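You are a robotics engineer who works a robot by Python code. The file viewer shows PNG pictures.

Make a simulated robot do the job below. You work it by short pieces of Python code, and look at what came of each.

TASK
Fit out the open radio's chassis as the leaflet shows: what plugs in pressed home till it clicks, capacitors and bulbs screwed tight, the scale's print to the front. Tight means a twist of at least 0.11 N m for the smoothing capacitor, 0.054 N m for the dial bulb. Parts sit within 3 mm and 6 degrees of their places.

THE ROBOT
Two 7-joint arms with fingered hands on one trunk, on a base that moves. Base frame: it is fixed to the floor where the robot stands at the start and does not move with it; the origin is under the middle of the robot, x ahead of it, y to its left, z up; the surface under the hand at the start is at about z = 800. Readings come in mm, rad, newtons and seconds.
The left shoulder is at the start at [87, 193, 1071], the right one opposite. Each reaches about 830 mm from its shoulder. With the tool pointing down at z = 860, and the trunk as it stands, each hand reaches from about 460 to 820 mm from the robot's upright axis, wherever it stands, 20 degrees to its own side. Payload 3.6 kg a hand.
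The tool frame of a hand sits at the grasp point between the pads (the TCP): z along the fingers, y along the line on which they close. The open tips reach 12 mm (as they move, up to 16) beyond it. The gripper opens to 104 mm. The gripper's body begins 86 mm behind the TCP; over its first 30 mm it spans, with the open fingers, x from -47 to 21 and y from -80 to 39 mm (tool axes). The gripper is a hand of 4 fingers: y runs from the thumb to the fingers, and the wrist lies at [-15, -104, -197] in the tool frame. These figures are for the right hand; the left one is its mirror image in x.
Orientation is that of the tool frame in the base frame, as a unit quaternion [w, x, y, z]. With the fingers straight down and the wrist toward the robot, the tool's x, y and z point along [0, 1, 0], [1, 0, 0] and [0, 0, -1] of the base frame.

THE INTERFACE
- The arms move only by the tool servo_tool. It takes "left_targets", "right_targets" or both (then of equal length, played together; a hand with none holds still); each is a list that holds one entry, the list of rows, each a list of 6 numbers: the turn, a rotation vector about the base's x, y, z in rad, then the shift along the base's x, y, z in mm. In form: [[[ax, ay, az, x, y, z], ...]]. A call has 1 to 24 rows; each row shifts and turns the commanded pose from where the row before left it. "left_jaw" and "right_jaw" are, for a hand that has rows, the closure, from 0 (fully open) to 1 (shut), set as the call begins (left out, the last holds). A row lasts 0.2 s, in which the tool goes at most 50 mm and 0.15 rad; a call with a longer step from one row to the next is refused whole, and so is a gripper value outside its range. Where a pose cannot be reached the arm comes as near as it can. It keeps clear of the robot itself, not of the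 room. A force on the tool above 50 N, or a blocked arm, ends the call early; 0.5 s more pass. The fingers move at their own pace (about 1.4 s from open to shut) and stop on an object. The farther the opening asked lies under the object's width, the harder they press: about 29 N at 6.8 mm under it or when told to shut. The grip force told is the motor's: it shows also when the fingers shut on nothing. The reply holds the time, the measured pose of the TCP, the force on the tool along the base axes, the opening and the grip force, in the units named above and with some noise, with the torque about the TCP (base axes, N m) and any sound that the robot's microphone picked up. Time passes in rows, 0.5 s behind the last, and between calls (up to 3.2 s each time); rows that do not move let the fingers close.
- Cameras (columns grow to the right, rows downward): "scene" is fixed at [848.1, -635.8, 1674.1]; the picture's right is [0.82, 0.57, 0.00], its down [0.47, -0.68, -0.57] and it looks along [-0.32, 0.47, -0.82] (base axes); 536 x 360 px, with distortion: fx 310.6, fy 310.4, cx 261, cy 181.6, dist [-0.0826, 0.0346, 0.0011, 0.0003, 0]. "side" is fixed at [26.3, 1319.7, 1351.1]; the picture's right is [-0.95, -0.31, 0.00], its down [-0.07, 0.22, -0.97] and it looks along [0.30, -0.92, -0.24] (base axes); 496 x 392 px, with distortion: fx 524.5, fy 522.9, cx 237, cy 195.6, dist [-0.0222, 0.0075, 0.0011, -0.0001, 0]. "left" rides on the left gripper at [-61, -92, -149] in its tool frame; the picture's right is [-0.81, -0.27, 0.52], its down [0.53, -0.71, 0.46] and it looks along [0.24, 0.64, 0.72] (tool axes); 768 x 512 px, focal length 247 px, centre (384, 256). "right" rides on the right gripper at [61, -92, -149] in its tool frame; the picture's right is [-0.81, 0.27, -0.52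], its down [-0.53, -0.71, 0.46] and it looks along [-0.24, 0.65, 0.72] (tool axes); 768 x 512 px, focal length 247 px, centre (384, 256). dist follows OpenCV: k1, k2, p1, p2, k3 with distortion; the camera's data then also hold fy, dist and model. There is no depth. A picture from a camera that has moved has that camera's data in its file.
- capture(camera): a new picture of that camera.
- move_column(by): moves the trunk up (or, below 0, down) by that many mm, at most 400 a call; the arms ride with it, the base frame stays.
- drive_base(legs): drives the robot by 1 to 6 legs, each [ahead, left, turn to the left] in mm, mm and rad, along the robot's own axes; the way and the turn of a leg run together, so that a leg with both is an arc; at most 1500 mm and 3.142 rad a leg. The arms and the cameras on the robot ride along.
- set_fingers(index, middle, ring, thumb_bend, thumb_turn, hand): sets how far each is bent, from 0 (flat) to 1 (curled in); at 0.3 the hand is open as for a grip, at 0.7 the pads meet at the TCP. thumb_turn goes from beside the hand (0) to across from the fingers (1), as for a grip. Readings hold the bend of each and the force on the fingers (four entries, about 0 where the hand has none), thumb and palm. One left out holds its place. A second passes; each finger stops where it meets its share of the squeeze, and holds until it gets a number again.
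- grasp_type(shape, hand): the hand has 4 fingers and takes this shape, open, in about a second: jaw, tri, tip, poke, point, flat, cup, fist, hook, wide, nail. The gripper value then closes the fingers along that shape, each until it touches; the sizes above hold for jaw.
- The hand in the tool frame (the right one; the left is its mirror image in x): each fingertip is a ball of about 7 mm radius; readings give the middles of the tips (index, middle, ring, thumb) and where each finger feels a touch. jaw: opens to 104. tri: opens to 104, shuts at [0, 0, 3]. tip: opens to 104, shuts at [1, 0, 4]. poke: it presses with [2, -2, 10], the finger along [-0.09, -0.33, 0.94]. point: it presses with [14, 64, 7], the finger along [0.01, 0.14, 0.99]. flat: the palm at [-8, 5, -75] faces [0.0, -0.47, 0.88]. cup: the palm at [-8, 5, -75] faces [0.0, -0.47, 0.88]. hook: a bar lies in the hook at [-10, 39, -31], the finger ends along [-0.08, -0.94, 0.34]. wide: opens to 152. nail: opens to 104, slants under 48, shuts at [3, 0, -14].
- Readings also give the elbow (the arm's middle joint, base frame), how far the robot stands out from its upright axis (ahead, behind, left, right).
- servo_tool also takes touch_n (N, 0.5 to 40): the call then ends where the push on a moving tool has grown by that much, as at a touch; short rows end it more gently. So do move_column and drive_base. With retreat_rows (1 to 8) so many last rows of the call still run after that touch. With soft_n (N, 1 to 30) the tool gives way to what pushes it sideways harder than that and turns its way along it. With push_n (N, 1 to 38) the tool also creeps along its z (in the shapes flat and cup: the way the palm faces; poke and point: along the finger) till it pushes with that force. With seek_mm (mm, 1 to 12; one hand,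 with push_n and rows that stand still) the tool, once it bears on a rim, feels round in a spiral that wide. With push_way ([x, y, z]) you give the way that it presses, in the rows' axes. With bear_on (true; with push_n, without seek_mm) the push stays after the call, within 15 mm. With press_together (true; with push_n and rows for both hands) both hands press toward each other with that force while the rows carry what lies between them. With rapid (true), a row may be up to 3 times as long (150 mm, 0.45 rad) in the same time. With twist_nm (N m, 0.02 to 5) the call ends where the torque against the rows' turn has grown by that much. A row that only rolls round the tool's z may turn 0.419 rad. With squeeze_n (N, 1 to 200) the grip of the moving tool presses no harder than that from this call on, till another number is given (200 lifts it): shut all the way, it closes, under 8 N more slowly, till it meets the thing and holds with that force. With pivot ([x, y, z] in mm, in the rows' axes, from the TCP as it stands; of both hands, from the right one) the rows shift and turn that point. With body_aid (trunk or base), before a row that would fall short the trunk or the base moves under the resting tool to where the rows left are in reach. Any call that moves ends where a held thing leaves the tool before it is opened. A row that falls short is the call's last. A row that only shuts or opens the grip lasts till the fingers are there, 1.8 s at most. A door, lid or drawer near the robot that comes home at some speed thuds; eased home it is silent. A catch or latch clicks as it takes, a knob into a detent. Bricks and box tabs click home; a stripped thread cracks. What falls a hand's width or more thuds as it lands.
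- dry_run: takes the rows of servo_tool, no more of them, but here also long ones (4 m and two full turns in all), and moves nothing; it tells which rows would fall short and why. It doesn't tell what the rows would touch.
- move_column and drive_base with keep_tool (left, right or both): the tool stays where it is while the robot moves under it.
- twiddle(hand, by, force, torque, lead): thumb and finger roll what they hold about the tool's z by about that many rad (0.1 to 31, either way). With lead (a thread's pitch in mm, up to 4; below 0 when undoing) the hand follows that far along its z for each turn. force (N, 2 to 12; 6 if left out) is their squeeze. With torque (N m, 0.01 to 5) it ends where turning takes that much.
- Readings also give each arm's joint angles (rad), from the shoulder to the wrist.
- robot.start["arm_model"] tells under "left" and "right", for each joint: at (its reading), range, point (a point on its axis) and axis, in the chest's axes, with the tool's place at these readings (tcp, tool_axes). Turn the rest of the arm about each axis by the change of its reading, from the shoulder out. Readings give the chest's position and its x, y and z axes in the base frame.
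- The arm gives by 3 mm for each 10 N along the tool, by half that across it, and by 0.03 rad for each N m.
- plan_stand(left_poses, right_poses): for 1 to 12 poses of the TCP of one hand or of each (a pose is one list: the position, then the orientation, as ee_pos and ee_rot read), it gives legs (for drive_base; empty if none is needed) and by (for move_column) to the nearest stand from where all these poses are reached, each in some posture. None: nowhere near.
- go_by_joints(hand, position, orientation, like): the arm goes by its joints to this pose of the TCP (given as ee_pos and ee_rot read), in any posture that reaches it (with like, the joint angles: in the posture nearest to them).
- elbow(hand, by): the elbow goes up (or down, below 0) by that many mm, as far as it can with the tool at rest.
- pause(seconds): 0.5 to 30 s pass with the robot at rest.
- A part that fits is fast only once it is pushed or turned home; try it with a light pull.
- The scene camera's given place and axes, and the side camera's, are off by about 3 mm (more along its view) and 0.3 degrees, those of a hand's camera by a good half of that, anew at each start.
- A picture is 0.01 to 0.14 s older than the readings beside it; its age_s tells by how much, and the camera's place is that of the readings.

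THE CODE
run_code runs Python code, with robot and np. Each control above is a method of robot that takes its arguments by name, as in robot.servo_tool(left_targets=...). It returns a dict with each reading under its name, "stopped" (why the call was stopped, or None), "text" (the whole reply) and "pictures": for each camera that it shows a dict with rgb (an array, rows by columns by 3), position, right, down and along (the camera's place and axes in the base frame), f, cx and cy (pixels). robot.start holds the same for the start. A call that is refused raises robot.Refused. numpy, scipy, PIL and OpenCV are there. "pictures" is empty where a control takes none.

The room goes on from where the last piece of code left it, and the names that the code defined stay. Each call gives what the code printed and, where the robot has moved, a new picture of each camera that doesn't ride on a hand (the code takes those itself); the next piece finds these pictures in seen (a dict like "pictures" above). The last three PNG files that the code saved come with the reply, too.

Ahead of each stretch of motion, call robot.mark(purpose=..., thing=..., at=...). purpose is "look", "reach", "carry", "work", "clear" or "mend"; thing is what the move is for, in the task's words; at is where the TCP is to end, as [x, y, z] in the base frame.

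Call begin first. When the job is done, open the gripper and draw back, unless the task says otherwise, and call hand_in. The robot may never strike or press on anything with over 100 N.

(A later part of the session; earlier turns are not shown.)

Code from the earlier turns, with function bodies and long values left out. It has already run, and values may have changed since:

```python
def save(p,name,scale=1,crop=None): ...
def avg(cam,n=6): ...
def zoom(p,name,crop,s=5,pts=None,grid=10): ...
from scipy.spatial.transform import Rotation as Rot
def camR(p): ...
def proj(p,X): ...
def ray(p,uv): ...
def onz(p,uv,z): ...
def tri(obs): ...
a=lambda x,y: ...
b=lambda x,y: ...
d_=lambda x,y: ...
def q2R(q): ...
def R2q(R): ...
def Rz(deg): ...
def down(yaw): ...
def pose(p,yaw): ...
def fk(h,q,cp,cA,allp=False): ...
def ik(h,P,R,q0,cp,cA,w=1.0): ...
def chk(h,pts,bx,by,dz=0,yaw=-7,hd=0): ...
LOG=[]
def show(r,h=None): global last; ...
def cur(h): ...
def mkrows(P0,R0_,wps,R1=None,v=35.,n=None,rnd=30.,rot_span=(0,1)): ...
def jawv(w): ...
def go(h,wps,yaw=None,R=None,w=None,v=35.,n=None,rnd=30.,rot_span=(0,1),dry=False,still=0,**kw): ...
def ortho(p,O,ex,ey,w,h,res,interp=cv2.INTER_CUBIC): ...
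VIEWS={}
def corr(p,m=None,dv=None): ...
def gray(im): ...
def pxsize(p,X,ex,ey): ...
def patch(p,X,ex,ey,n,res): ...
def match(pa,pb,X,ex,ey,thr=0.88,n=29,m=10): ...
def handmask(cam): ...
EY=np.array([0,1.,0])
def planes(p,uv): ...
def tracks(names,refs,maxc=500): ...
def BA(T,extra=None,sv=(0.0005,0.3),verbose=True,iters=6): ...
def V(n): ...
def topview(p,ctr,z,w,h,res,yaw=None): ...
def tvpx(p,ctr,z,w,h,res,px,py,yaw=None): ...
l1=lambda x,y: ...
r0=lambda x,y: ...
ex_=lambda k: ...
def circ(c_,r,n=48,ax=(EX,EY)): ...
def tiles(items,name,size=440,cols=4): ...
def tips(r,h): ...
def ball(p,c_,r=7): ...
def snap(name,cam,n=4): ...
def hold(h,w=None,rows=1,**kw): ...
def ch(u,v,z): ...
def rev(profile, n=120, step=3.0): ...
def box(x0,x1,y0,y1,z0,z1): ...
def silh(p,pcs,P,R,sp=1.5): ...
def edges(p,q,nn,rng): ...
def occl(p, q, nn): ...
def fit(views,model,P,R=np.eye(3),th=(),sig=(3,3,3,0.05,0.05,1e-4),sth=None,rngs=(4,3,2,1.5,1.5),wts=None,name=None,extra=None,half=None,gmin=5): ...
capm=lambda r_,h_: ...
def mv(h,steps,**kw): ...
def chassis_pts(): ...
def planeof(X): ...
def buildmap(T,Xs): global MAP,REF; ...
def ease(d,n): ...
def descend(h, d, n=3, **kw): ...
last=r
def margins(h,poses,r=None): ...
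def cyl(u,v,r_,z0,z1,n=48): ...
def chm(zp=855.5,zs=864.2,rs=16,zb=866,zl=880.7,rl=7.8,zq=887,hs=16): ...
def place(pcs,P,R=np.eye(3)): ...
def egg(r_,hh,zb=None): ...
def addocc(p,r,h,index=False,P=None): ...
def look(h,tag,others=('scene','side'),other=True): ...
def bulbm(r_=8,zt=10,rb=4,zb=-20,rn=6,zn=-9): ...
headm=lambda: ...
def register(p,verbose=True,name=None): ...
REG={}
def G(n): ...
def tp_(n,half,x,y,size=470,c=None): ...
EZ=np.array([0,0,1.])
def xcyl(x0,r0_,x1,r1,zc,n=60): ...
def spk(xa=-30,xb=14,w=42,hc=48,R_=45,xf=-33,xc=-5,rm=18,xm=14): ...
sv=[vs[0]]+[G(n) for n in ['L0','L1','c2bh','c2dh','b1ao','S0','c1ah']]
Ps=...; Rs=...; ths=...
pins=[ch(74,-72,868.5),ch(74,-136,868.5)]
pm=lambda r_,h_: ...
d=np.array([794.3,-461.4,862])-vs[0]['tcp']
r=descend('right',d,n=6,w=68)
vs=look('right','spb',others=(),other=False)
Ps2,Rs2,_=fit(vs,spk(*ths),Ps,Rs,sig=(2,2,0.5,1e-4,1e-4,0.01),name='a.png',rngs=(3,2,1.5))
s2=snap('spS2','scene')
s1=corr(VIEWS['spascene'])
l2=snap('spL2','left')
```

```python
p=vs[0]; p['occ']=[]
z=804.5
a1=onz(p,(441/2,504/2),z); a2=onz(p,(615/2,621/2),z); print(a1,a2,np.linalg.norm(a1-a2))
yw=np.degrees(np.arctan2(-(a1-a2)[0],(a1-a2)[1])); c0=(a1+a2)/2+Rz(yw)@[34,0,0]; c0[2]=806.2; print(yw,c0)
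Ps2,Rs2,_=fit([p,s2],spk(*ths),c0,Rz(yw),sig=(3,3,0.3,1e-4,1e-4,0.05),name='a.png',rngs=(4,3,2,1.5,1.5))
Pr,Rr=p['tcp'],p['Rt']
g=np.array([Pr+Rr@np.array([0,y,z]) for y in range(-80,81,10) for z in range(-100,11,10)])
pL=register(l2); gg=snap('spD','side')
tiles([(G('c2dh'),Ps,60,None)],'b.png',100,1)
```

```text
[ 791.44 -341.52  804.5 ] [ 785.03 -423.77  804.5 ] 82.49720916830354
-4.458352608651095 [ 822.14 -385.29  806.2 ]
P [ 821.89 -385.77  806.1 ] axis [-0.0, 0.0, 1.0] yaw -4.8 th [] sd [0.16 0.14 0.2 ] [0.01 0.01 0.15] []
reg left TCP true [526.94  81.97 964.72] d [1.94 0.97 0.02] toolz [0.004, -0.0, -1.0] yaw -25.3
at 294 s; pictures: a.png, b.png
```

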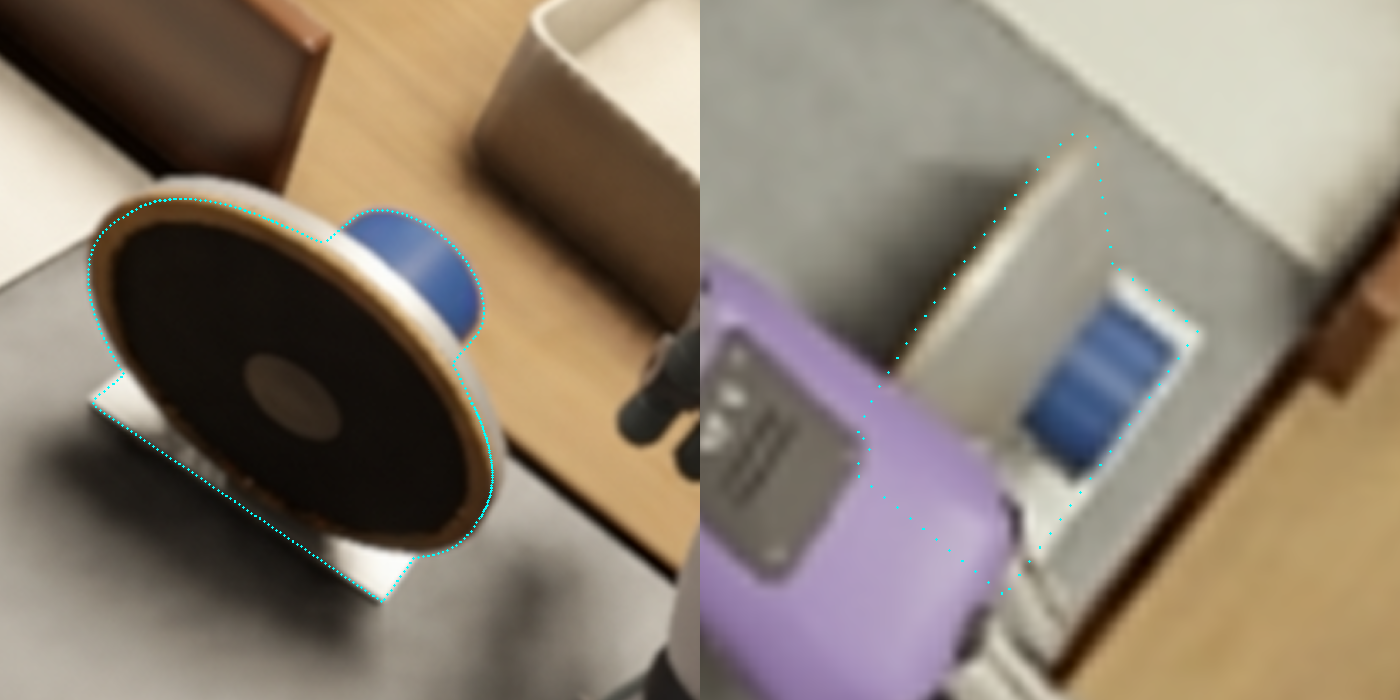

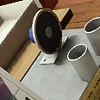

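```python
robot.mark(purpose='mend',thing='loudspeaker',at=[811.5,-385,866])
off=np.array(last['right_ee_pos'])-p['tcp']
wp=[np.array([806,-450,865.5])+off,np.array([811.6,-385,865.5])+off]
go('right',wp,yaw=-4.8,dry=True,v=8,rnd=8,rot_span=(0,0.25))
r=robot.set_fingers(ring=0.3,hand='right'); show(r,'right'); print(r['right_fingertips'],r['right_bend'])
r=go('right',wp,yaw=-4.7,v=8,rnd=8,rot_span=(0,0.25),touch_n=3,squeeze_n=24); print(r['right_fingertips'])
vs=look('right','spc',others=('scene',),other=False)
Ps3,Rs3,_=fit(vs,spk(*ths),Ps2,Rs2,sig=(2,2,0.3,1e-4,1e-4,0.02),name='a.png',rngs=(3,2,1.5))
print('speaker centre in tool',vs[0]['Rt'].T@(Ps3+Rs3@[-10.4,0,48]-vs[0]['tcp']))
```

```text
every row is in reach
right fingertips at the last pose, as now bent (base frame): [[852.0, -379.0, 861.0], [851.0, -397.0, 861.0], [802.0, -409.0, 920.0], [769.0, -381.0, 862.0]]
right pos [794.5, -461.3, 862.6] yaw 1.5 z [0.006, 0.003, -1.0] F [-0.3, -0.3, 0.9] M [0.01, 0.01, 0.0] w 68.4 g 0.0 ff [0.0, 0.0, 0.0, 0.0, 0.0, 0.0]
t 295.3 stopped: None | 
[[9.2, 41.3, 4.0], [-8.4, 40.7, 3.9], [-26.9, -7.2, -48.2], [0.6, -42.7, 2.8]] [0.44, 0.44, 0.91, 0.44, 0.99]
right pos [812.4, -384.9, 865.9] yaw -4.8 z [-0.004, -0.001, -1.0] F [-0.5, 1.0, 0.7] M [-0.01, 0.01, -0.01] w 68.8 g 0.0 ff [0.0, 0.0, 0.0, 0.1, 0.1, 0.1]
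t 299.1 stopped: None | right joints allow a turn about the tool's z of: [0.524, -0.175]
[[9.2, 41.3, 4.0], [-8.4, 40.7, 3.9], [-26.7, 51.9, 0.0], [0.6, -42.7, 2.8]]
reg right TCP true [ 812.36 -383.02  864.34] d [-0.04  1.88 -1.56] toolz [-0.006, -0.001, -1.0] yaw -4.8
P [ 822.52 -384.7   806.  ] axis [-0.0, 0.0, 1.0] yaw -4.8 th [] sd [0.22 0.19 0.27] [0.01 0.01 0.39] []
speaker centre in tool [-0.81 -0.08 10.34]
at 299 s; pictures: scene, side, a.png
```

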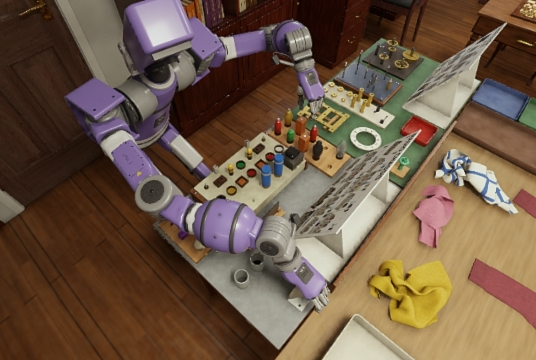

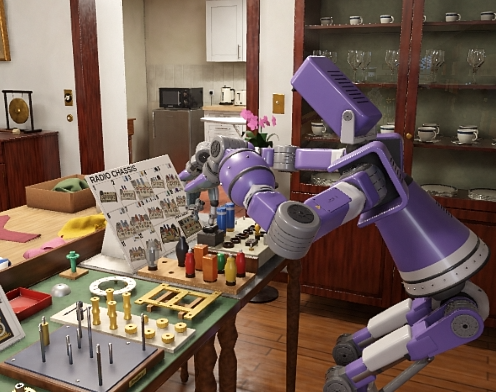

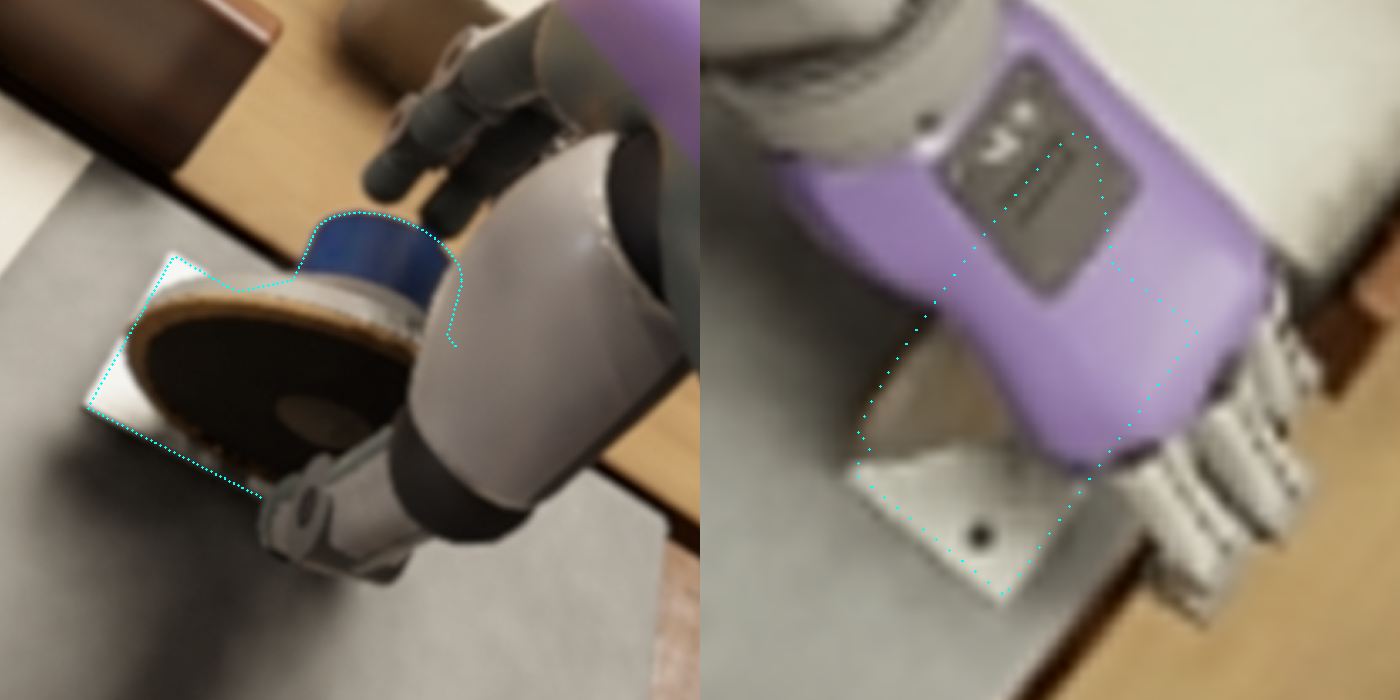

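```python
robot.mark(purpose='reach',thing='loudspeaker',at=[812,-385,866])
r=robot.set_fingers(index=0.7,middle=0.7,thumb_bend=0.7,hand='right'); show(r,'right'); print(r['right_fingertips'],r['right_bend'])
vs=look('right','spd',others=('scene',),other=False)
Ps3,Rs3,_=fit(vs,spk(*ths),Ps2,Rs2,sig=(2,2,1,0.03,0.03,0.03),name='a.png',rngs=(3,2,1.5))
```

```text
right pos [811.0, -385.2, 867.1] yaw -4.8 z [0.0, 0.0, -1.0] F [-1.6, -0.3, 4.2] M [0.0, -0.1, -0.03] w 41.3 g 14.6 ff [6.2, 7.7, 0.0, 0.0, 15.9, 0.0]
t 300.3 stopped: None | 
[[10.1, 39.1, 7.1], [-12.7, 38.0, 10.5], [-27.2, 60.0, 0.6], [1.3, -17.2, 4.1]] [0.43, 0.43, 0.3, 0.69, 1.0]
reg right TCP true [ 811.47 -383.42  867.71] d [0.47 1.78 0.61] toolz [0.0, 0.001, -1.0] yaw -4.8
P [ 823.71 -385.14  805.98] axis [0.014, 0.017, 1.0] yaw -7.6 th [] sd [0.69 0.33 0.89] [0.47 0.57 0.51] []
at 300 s; pictures: scene, side, a.png
```

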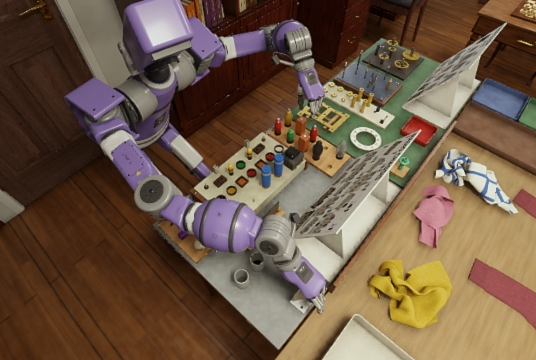

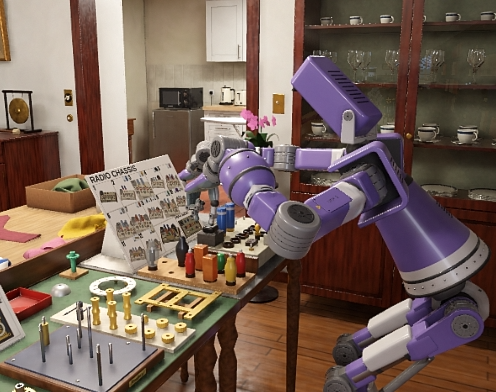

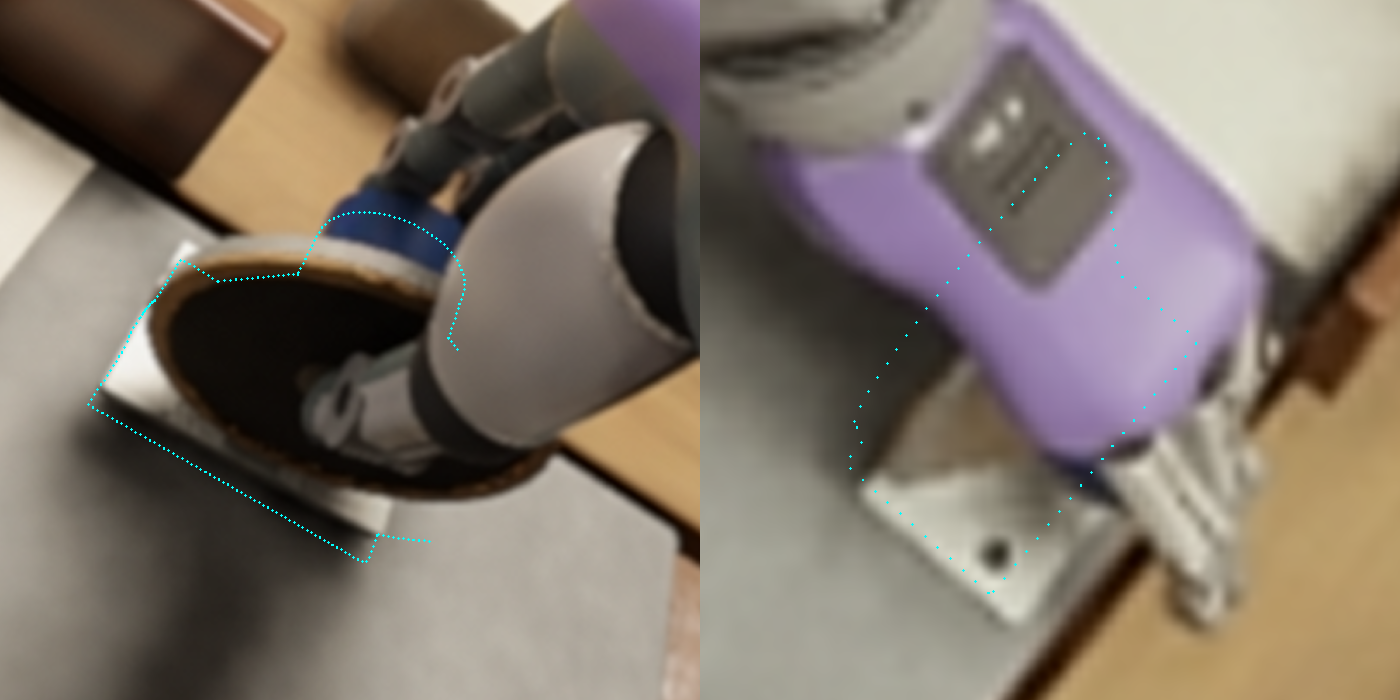

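```python
pb=G('spbh'); pb['occ']=[]
def spk(xa=-30,xb=14,w=42,hc=48,R_=45,xf=-33,xc=-5,rm=18,xm=14,tk=6):
    return box(xa,xb,-w,w,-3,0)+xcyl(xf,R_-1,xf+1.5,R_,hc)+xcyl(xf+1.5,R_,xf+tk,R_,hc)+xcyl(xf+tk,R_,xc,rm,hc)+xcyl(xc,rm,xm,rm,hc)
pc_=addocc(G('spch'),VIEWS['spch']['read'],'right',P=G('spch')['tcp'])
ths0=ths
Ps3,Rs3,ths=fit([pb,pc_],spk,(822,-385.3,805),Rs2,th=(-33.5,12.3,42,49,46.5,-33.8,-6,19.2,12.9,6),sth=[.5,.5,.7,.7,1,.7,2,.3,.5,1],sig=(1,1,0.3,1e-4,1e-4,0.02),name='b.png',rngs=(2.5,2,1.5,1.3))
Ps4,Rs4,_=fit(vs,spk(*ths),Ps3+[8,-0.5,1],Rot.from_rotvec([0,0.06,0]).as_matrix()@Rs3,sig=(3,3,2,0.05,0.05,0.05),name='a.png',rngs=(5,4,3,2,1.5))
```

```text
P [ 823.18 -384.97  804.76] axis [-0.0, 0.0, 1.0] yaw -5.2 th [-34.06  12.52  42.32  48.2   45.94 -32.87  -4.42  18.99  12.96   6.54] sd [0.33 0.09 0.27] [0.01 0.01 0.13] [0.32 0.43 0.17 0.38 0.15 0.33 0.91 0.17 0.35 0.32]
P [ 830.61 -386.22  805.34] axis [0.041, -0.001, 0.999] yaw -5.5 th [] sd [0.27 0.29 0.65] [0.48 0.28 0.27] []
at 300 s; pictures: b.png, a.png
```

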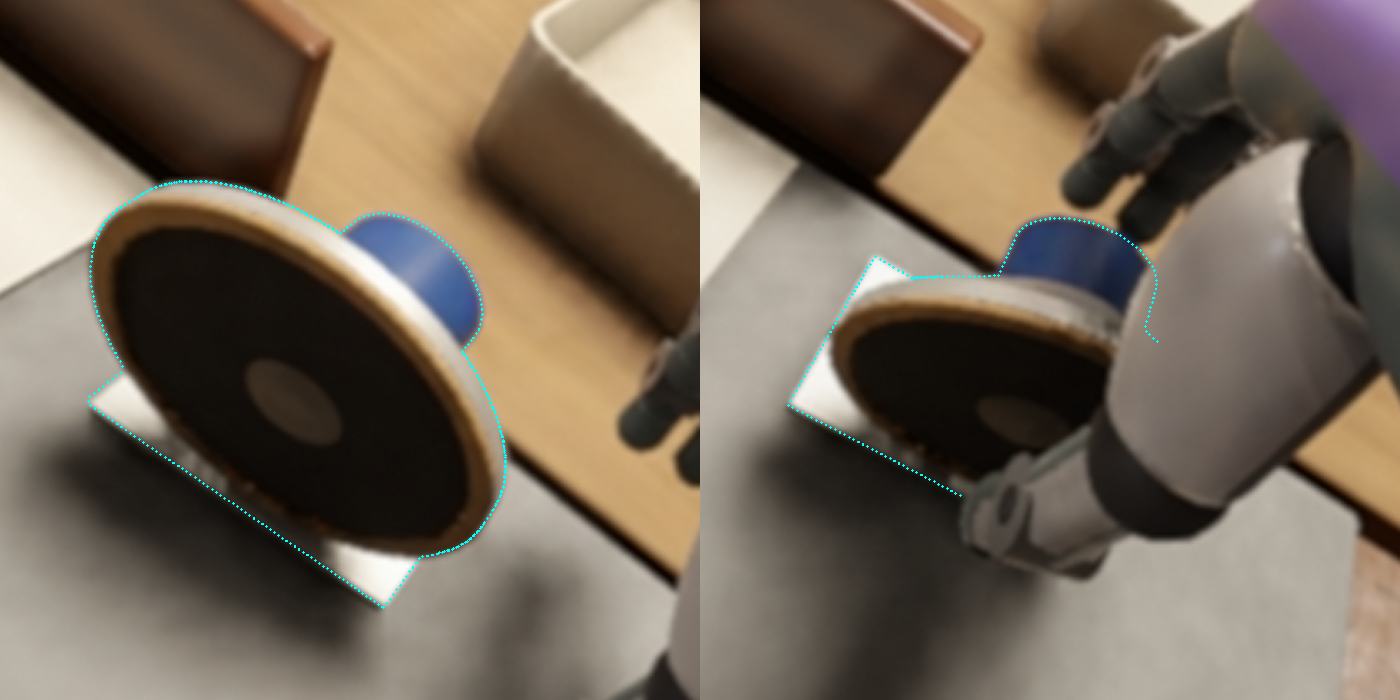

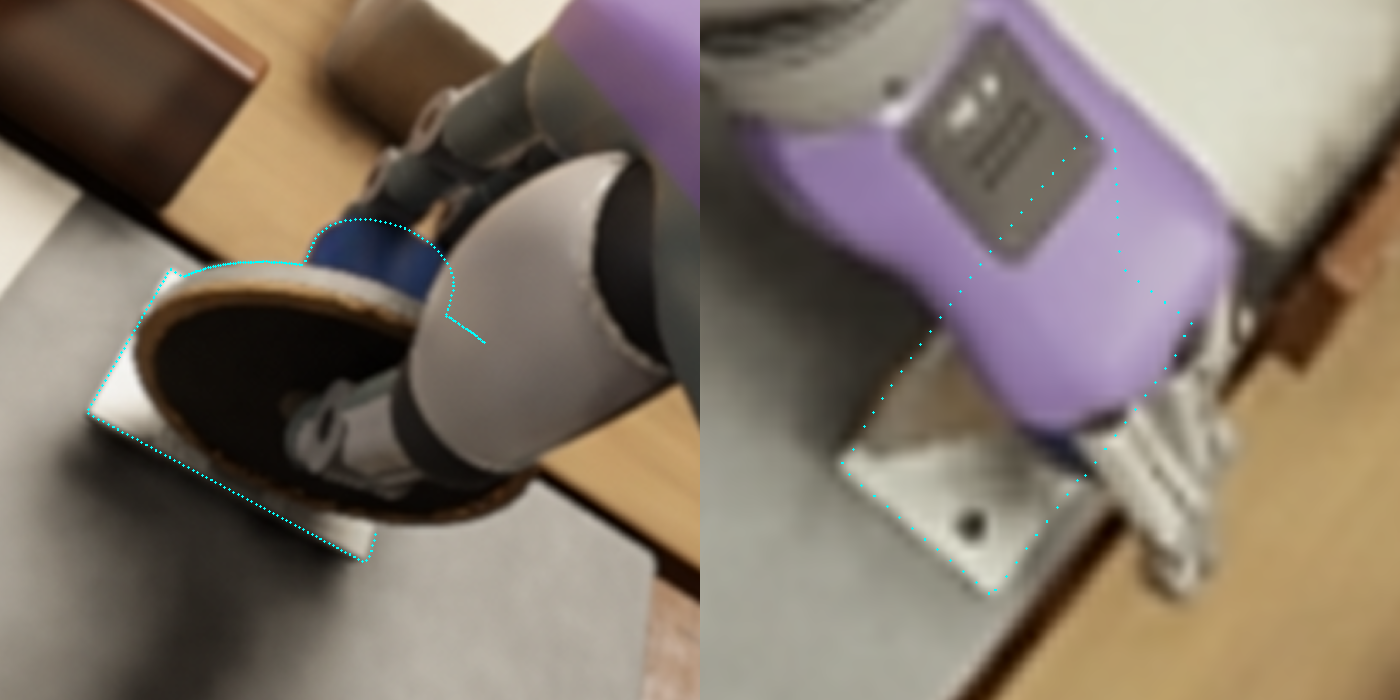

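```python
robot.mark(purpose='carry',thing='loudspeaker',at=[521,-274,922])
P,R=cur('right')
wp=[(P[0],P[1],915),(770,-385,962),(640,-372,968),(524,-278,968),(521.3,-275,945)]
go('right',wp,yaw=-6.5,dry=True,v=28,rnd=40)
r=go('right',wp,yaw=-6.5,v=28,rnd=40); print(r['right_fingertips'])
vs=look('right','spe')
Pg=vs[0]['tcp']+vs[0]['Rt']@(G('spdh')['Rt'].T@(Ps4-G('spdh')['tcp'])); Rg=vs[0]['Rt']@G('spdh')['Rt'].T@Rs4
Ps5,Rs5,_=fit(vs,spk(*ths),Pg,Rg,sig=(3,3,2,0.06,0.06,0.05),name='a.png',rngs=(6,5,4,3,2,1.5),wts=[1,.7,.5,.5]); print('guess',Pg,Rg[:,2],'goal',ch(73.8,-103.85,859.5))
```

```text
every row is in reach
right fingertips at the last pose, as now bent (base frame): [[561.0, -269.0, 936.0], [557.0, -292.0, 933.0], [578.0, -309.0, 943.0], [504.0, -272.0, 938.0]]
right pos [521.3, -276.2, 943.2] yaw -6.5 z [0.003, -0.0, -1.0] F [-0.3, -0.8, -2.6] M [0.01, 0.02, -0.02] w 40.2 g 14.8 ff [6.3, 8.6, 0.0, 0.0, 14.8, 0.0]
t 304.6 stopped: None | right joints allow a turn about the tool's z of: [5.061, -1.047]
[[10.1, 37.7, 6.6], [-14.3, 39.7, 11.1], [-27.2, 60.0, 0.6], [-1.0, -16.5, 4.3]]
reg right TCP true [ 522.07 -275.38  943.48] d [0.77 0.82 0.28] toolz [-0.001, -0.001, -1.0] yaw -6.5
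P [ 542.5  -277.28  882.48] axis [0.027, -0.051, 0.998] yaw -6.4 th [] sd [0.17 0.2  0.34] [0.39 0.23 0.2 ] []
guess [ 541.08 -278.85  881.1 ] [ 0.04 -0.    1.  ] goal [ 540.37 -277.05  859.5 ]
at 305 s; pictures: scene, side, a.png
```

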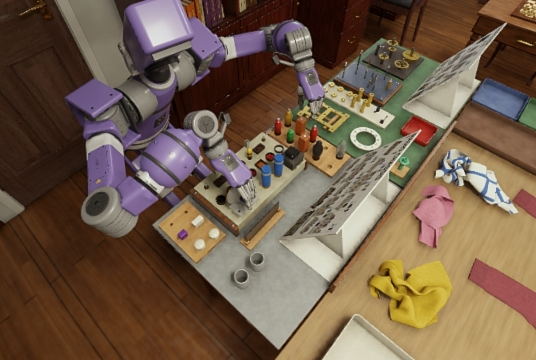

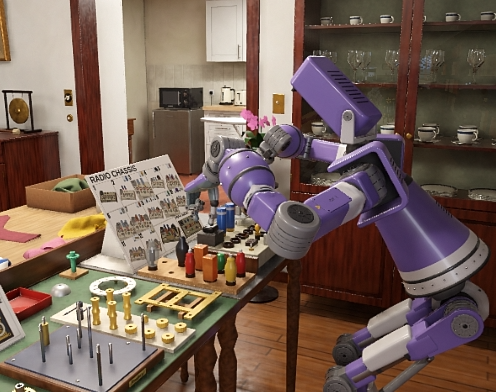

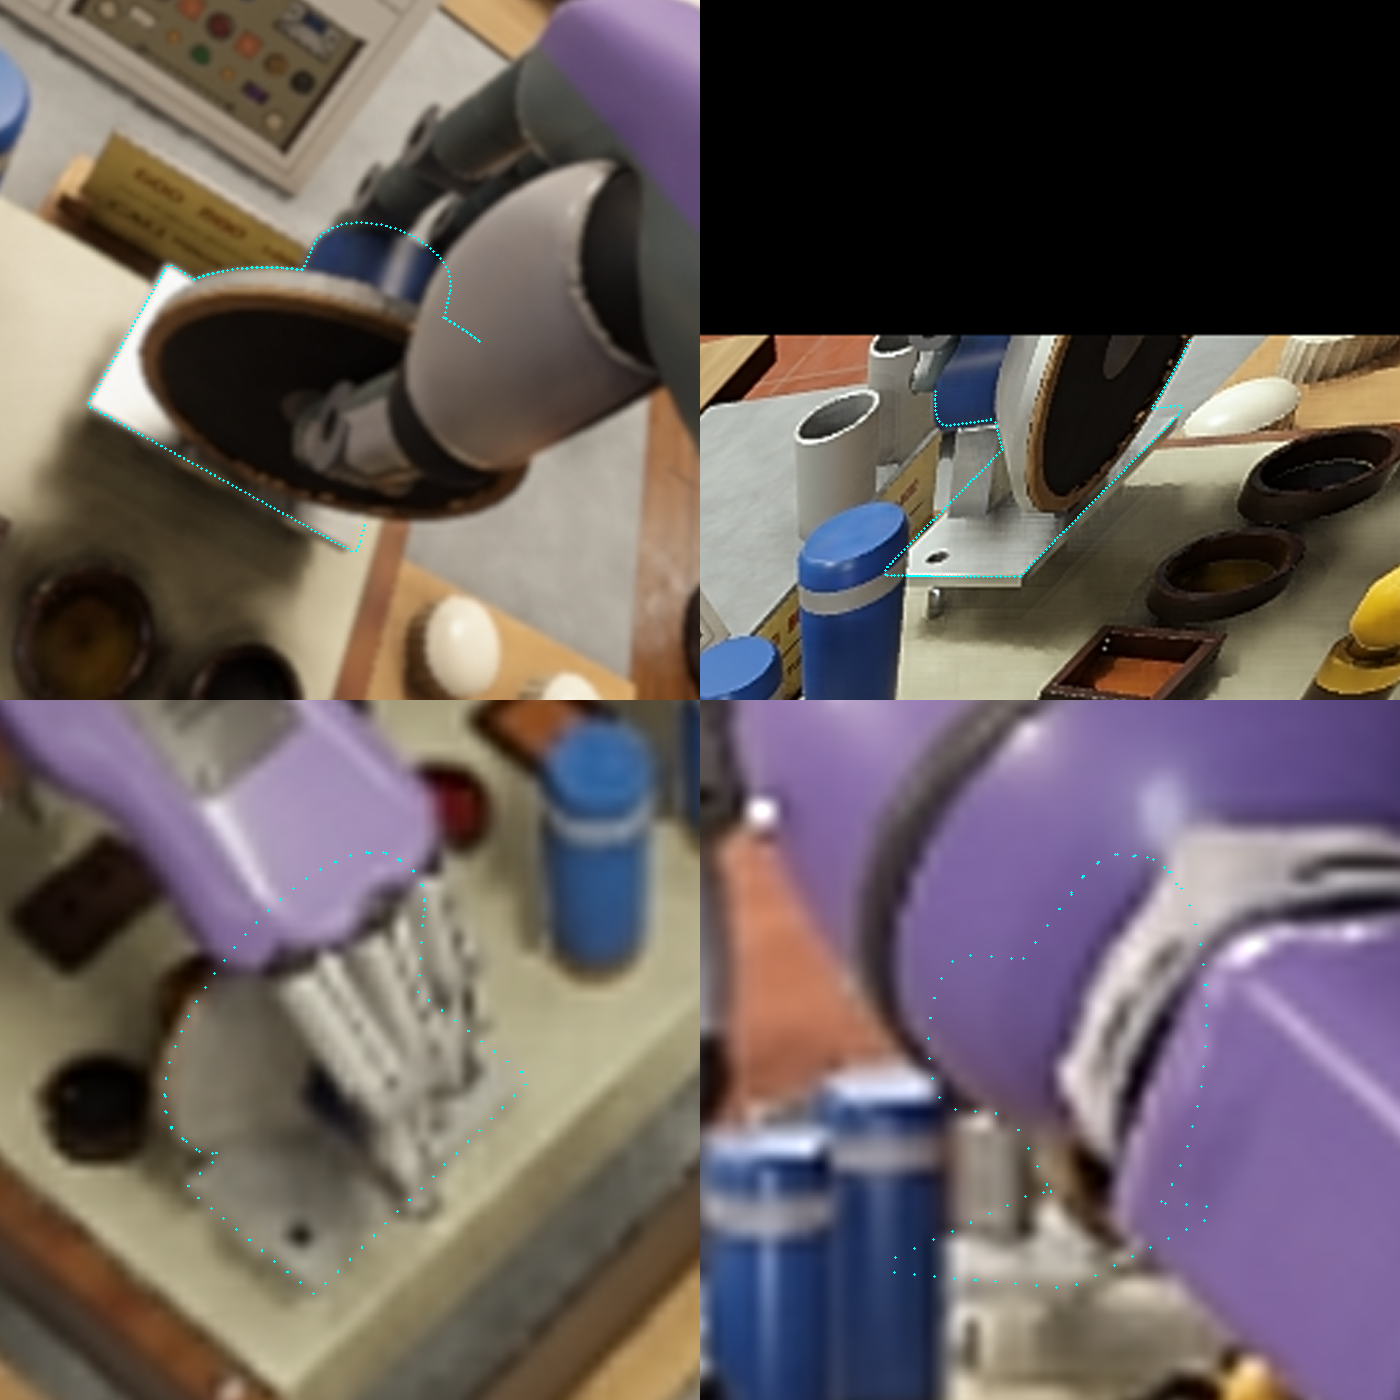

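```python
def seg(a_,b_,n=30): return np.linspace(np.array(a_,float),np.array(b_,float),n)
def spk_lines(P,R,t=3):
    xa,xb,w=ths[:3]; o=[]
    cs=[(xa,-w),(xa,w),(xb,w),(xb,-w)]
    for i in range(4): o.append(seg(cs[i]+(0,),cs[(i+1)%4]+(0,),25))
    o+= [seg((xa,w,-t),(xb,w,-t),25),seg((xa,w,-t),(xa,-w,-t),25),circ((0,32,0),3,16),circ((0,-32,0),3,16),circ((ths[5]-0.5,0,ths[3]),10,24,(EY,EZ)),circ((ths[5],0,ths[3]),44.5,70,(EY,EZ))]
    return P+np.vstack(o)@R.T
pinpts=np.vstack([circ(ch(73.8,v_,z),2.5,12) for v_ in(-71.9,-135.8) for z in (856.5,868.5)])
pts=np.vstack([spk_lines(Ps5,Rs5),pinpts])
cc=[Ps5+Rs5@[-10,32,0],Ps5+Rs5@[-10,-20,15],Ps5+Rs5@[-10,0,10],Ps5+Rs5@[-5,-25,0]]
tiles([(vs[1],cc[0],40,pts),(vs[1],cc[1],55,pts),(vs[0],cc[2],70,pts),(vs[2],cc[3],20,pts)],'a.png',900,2)
```

```text
at 305 s; pictures: a.png
```

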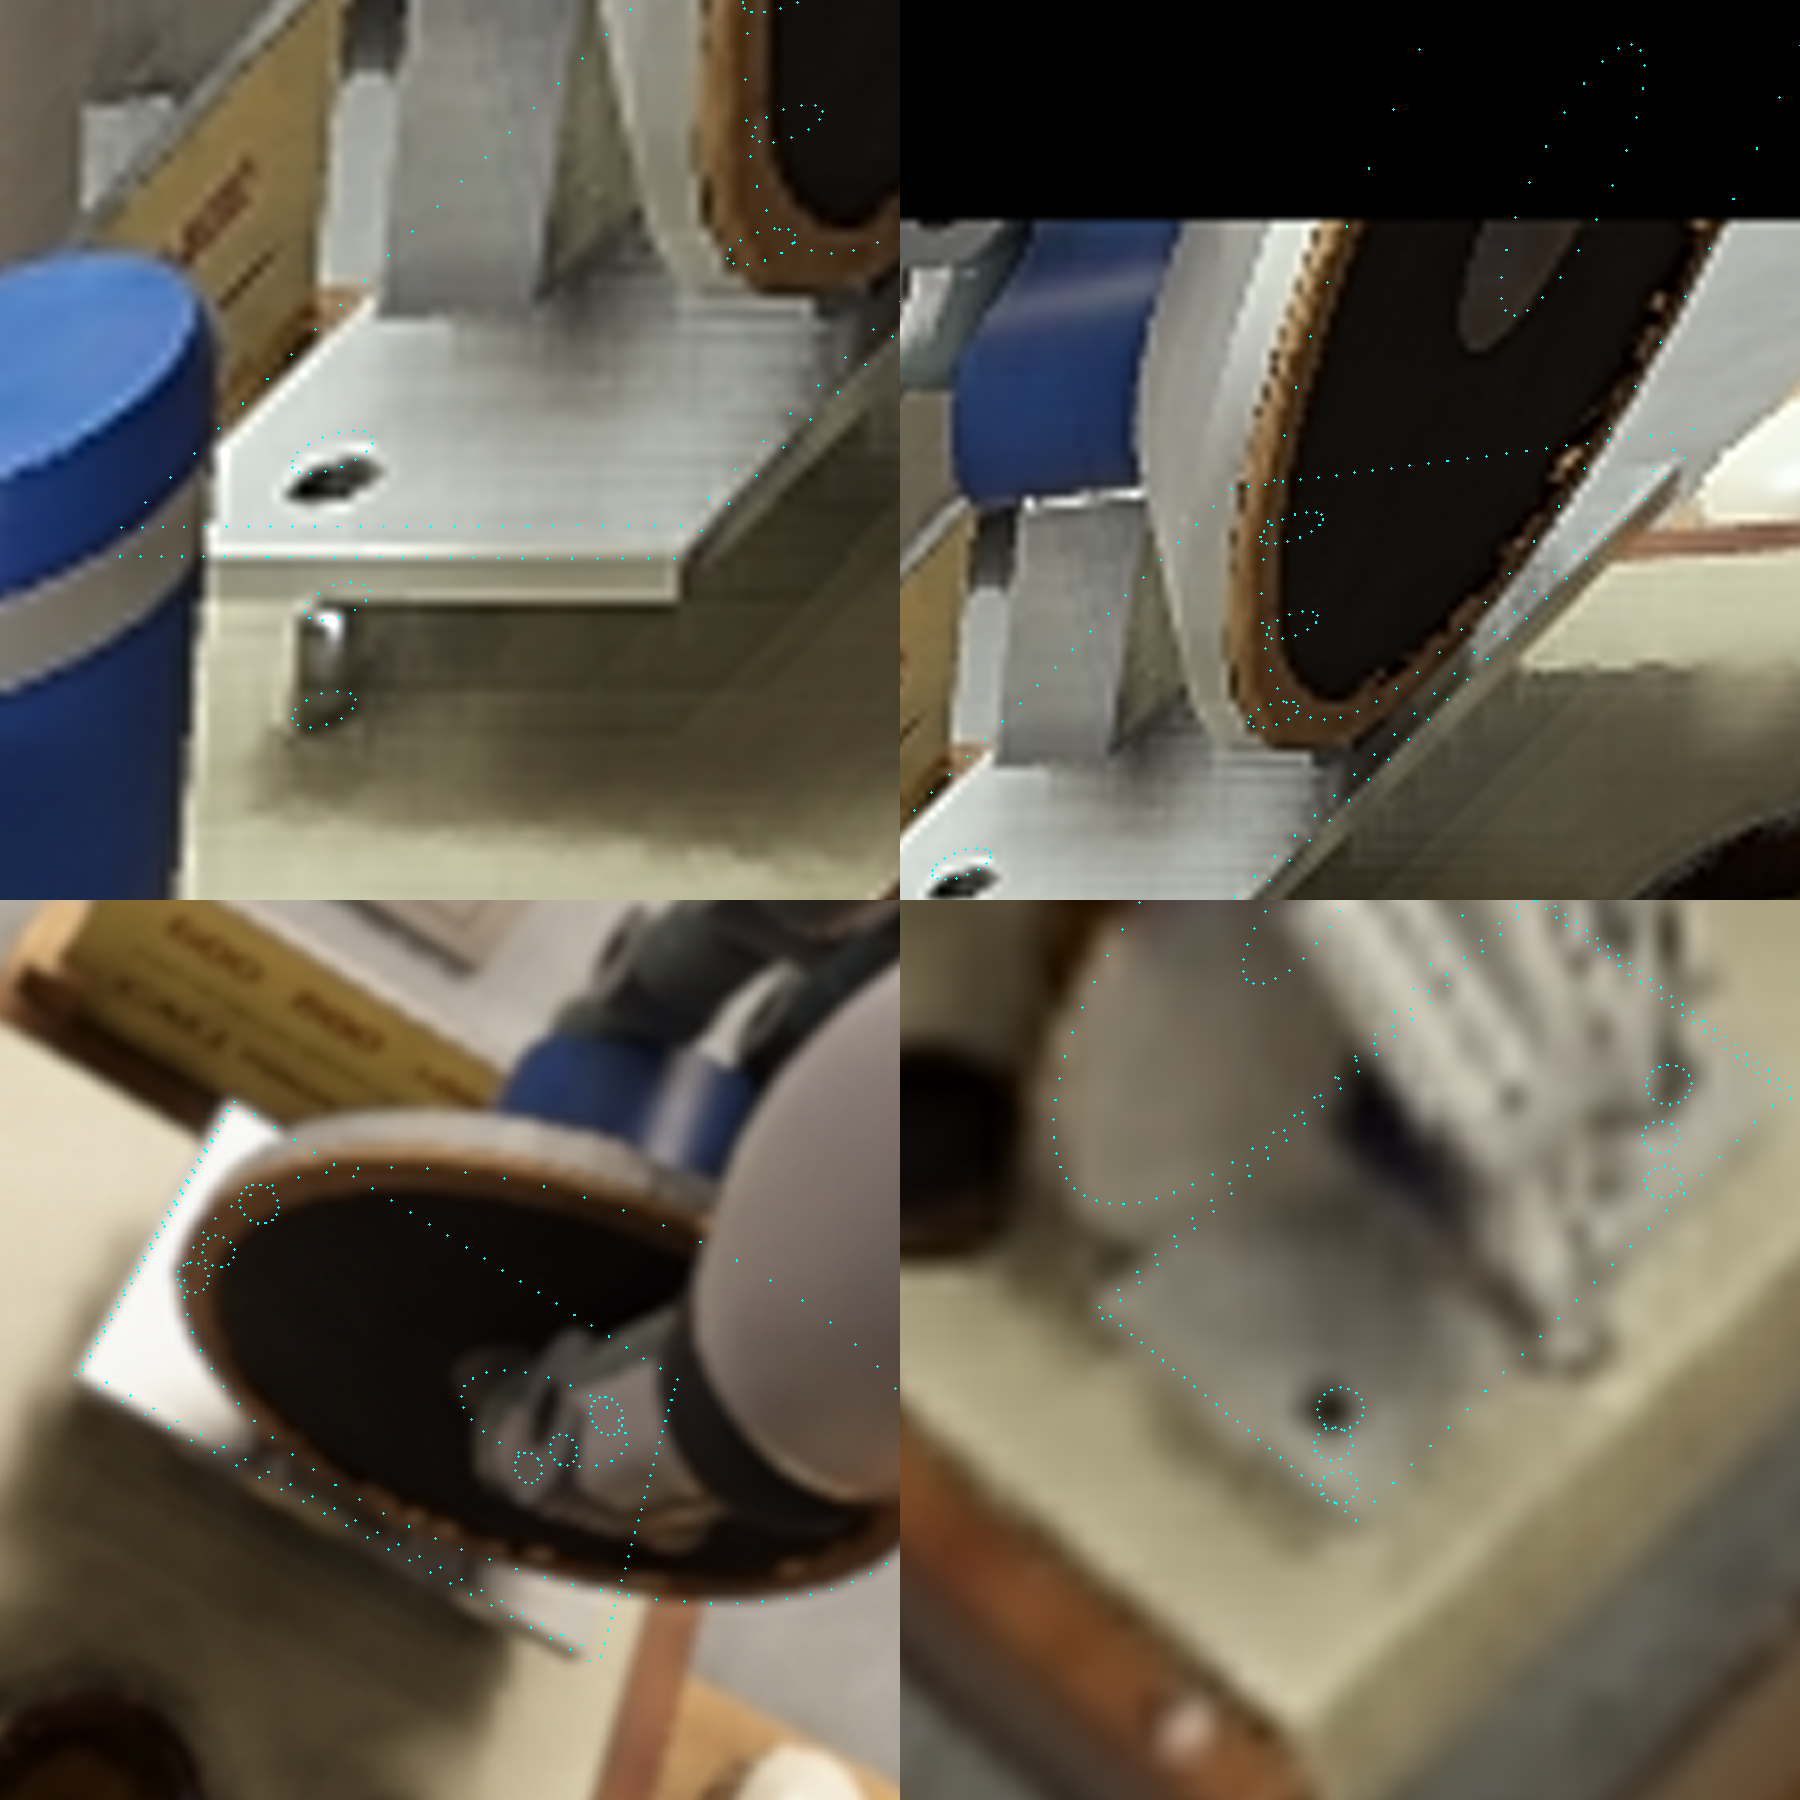

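```python
def tl(p,c,half,x,y,size=900): return proj(p,c)[0]+(np.array([x,y])-size/2)*2*half/size
xa,xb,w=ths[:3]
PT=[(vs[1],(0,32,0),tl(vs[1],cc[0],40,334,479),0.2),(vs[1],(xa,w,0),tl(vs[1],cc[0],40,680,558),0.3),(vs[1],(xa,-w,0),tl(vs[1],cc[1],55,778,462),0.6),
(vs[0],(xa,w,0),tl(vs[0],cc[2],70,80,478),0.4),(vs[0],(xb,w,0),tl(vs[0],cc[2],70,232,200),0.4),(vs[2],(0,-32,0),tl(vs[2],cc[3],20,431,510),0.3),(vs[2],(0,32,0),tl(vs[2],cc[3],20,772,183),0.4)]
exf=lambda PT:(lambda P,R:np.concatenate([(proj(p,P+R@np.array(X,float))[0]-uv)/s for p,X,uv,s in PT]))
def spk4(): 
    m=spk(*ths); m[0]=box(ths[0],ths[1],-ths[2],ths[2],-4,0)[0]; return m
Ps6,Rs6,_=fit(vs[:3],spk4(),Ps5+[0,0.5,-2.5],Rs5,sig=(3,3,2,0.06,0.06,0.05),rngs=(2,1.5,1.3),wts=[.6,.3,.3],extra=exf(PT)); print(exf(PT)(Ps6,Rs6))
for s_ in (1,-1): print('hole',Ps6+Rs6@[0,32*s_,-4],'pin',ch(73.8,-103.85+32*s_,868.5))
pts=np.vstack([spk_lines(Ps6,Rs6,4),pinpts])
tiles([(vs[1],cc[0],40,pts),(vs[1],cc[1],55,pts),(vs[0],cc[2],70,pts),(vs[2],cc[3],20,pts)],'a.png',900,2)
```

```text
P [ 542.58 -277.27  880.03] axis [-0.003, -0.054, 0.999] yaw -6.1 th [] sd [0.19 0.22 0.29] [0.37 0.26 0.24] []
[-1.21 -1.9  -0.38  0.16  0.31  0.29 -1.22  0.28 -0.84  3.16  1.92  1.46 -0.37  1.12]
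hole [ 546.   -245.29  877.76] pin [ 544.25 -245.29  868.5 ]
hole [ 539.2  -308.83  874.32] pin [ 536.49 -308.81  868.5 ]
at 305 s; pictures: a.png
```

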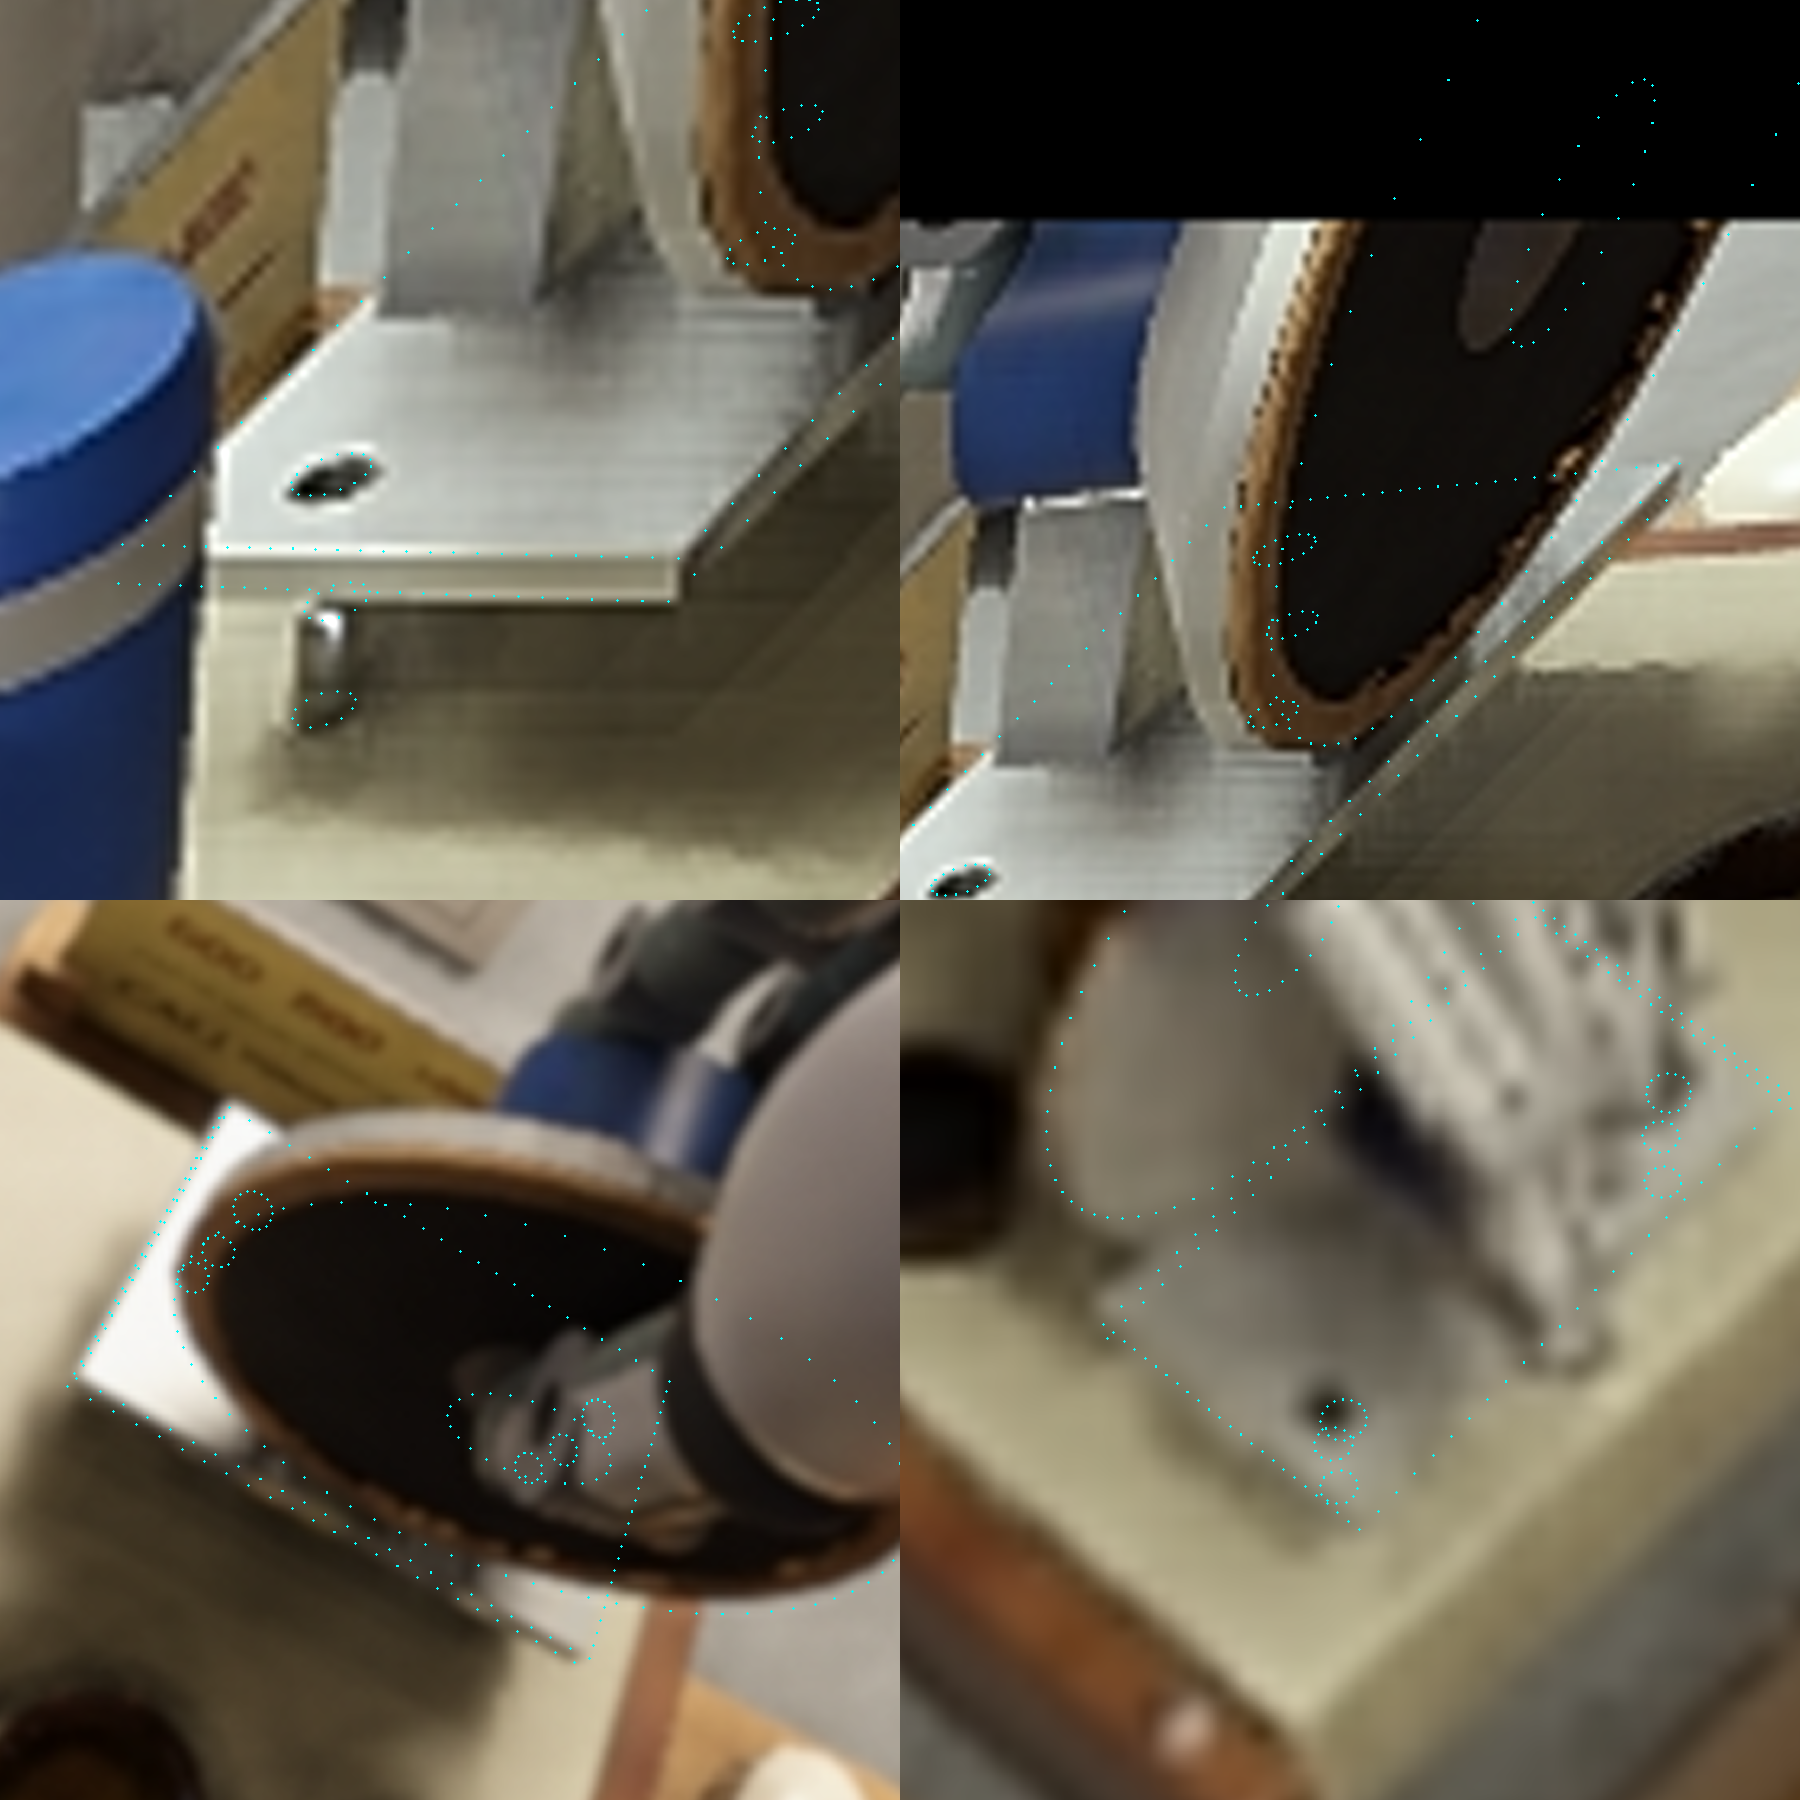

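```python
def exf(PT):
    def f(P,R):
        o=[]
        for p,X,uv,s in PT:
            q=proj(p,P+np.atleast_2d(np.array(X,float))@R.T)
            if len(q)==1: o+=list((q[0]-uv)/s)
            else:
                i=np.argmin(np.linalg.norm((q[1:]+q[:-1])/2-uv,axis=1)); e=q[i+1]-q[i]; e/=np.linalg.norm(e); o.append((e[0]*(uv-q[i])[1]-e[1]*(uv-q[i])[0])/s)
        return np.array(o)
    return f
PT2=PT+[(vs[1],[(xa,w,0),(xb,w,0)],tl(vs[1],cc[0],40,215,560),0.15),(vs[1],[(xb,w,0),(xb,-w,0)],tl(vs[1],cc[0],40,290,378),0.3)]
Ps6,Rs6,_=fit(vs[:1],spk4(),Ps5+[0,0.5,-2],Rot.from_rotvec([0,0.01,0]).as_matrix()@Rs5,sig=(3,3,2,0.06,0.06,0.05),rngs=(2,1.5,1.3),wts=[.7],extra=exf(PT2)); print(exf(PT2)(Ps6,Rs6))
for s_ in (1,-1): print('hole',Ps6+Rs6@[0,32*s_,-4],'pin',ch(73.8,-103.85+32*s_,868.5))
pts=np.vstack([spk_lines(Ps6,Rs6,4),pinpts])
tiles([(vs[1],cc[0],40,pts),(vs[1],cc[1],55,pts),(vs[0],cc[2],70,pts),(vs[2],cc[3],20,pts)],'a.png',900,2)
```

```text
P [ 542.58 -277.19  879.67] axis [0.04, -0.049, 0.998] yaw -6.2 th [] sd [0.19 0.22 0.26] [0.35 0.23 0.23] []
[-2.46  1.36 -1.16 -1.59  1.43 -2.35 -0.87 -1.1  -1.96  4.15  1.85  1.34 -0.23  1.41 -1.83 -1.09]
hole [ 545.95 -245.22  877.09] pin [ 544.25 -245.29  868.5 ]
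hole [ 538.87 -308.77  874.27] pin [ 536.49 -308.81  868.5 ]
at 305 s; pictures: a.png
```

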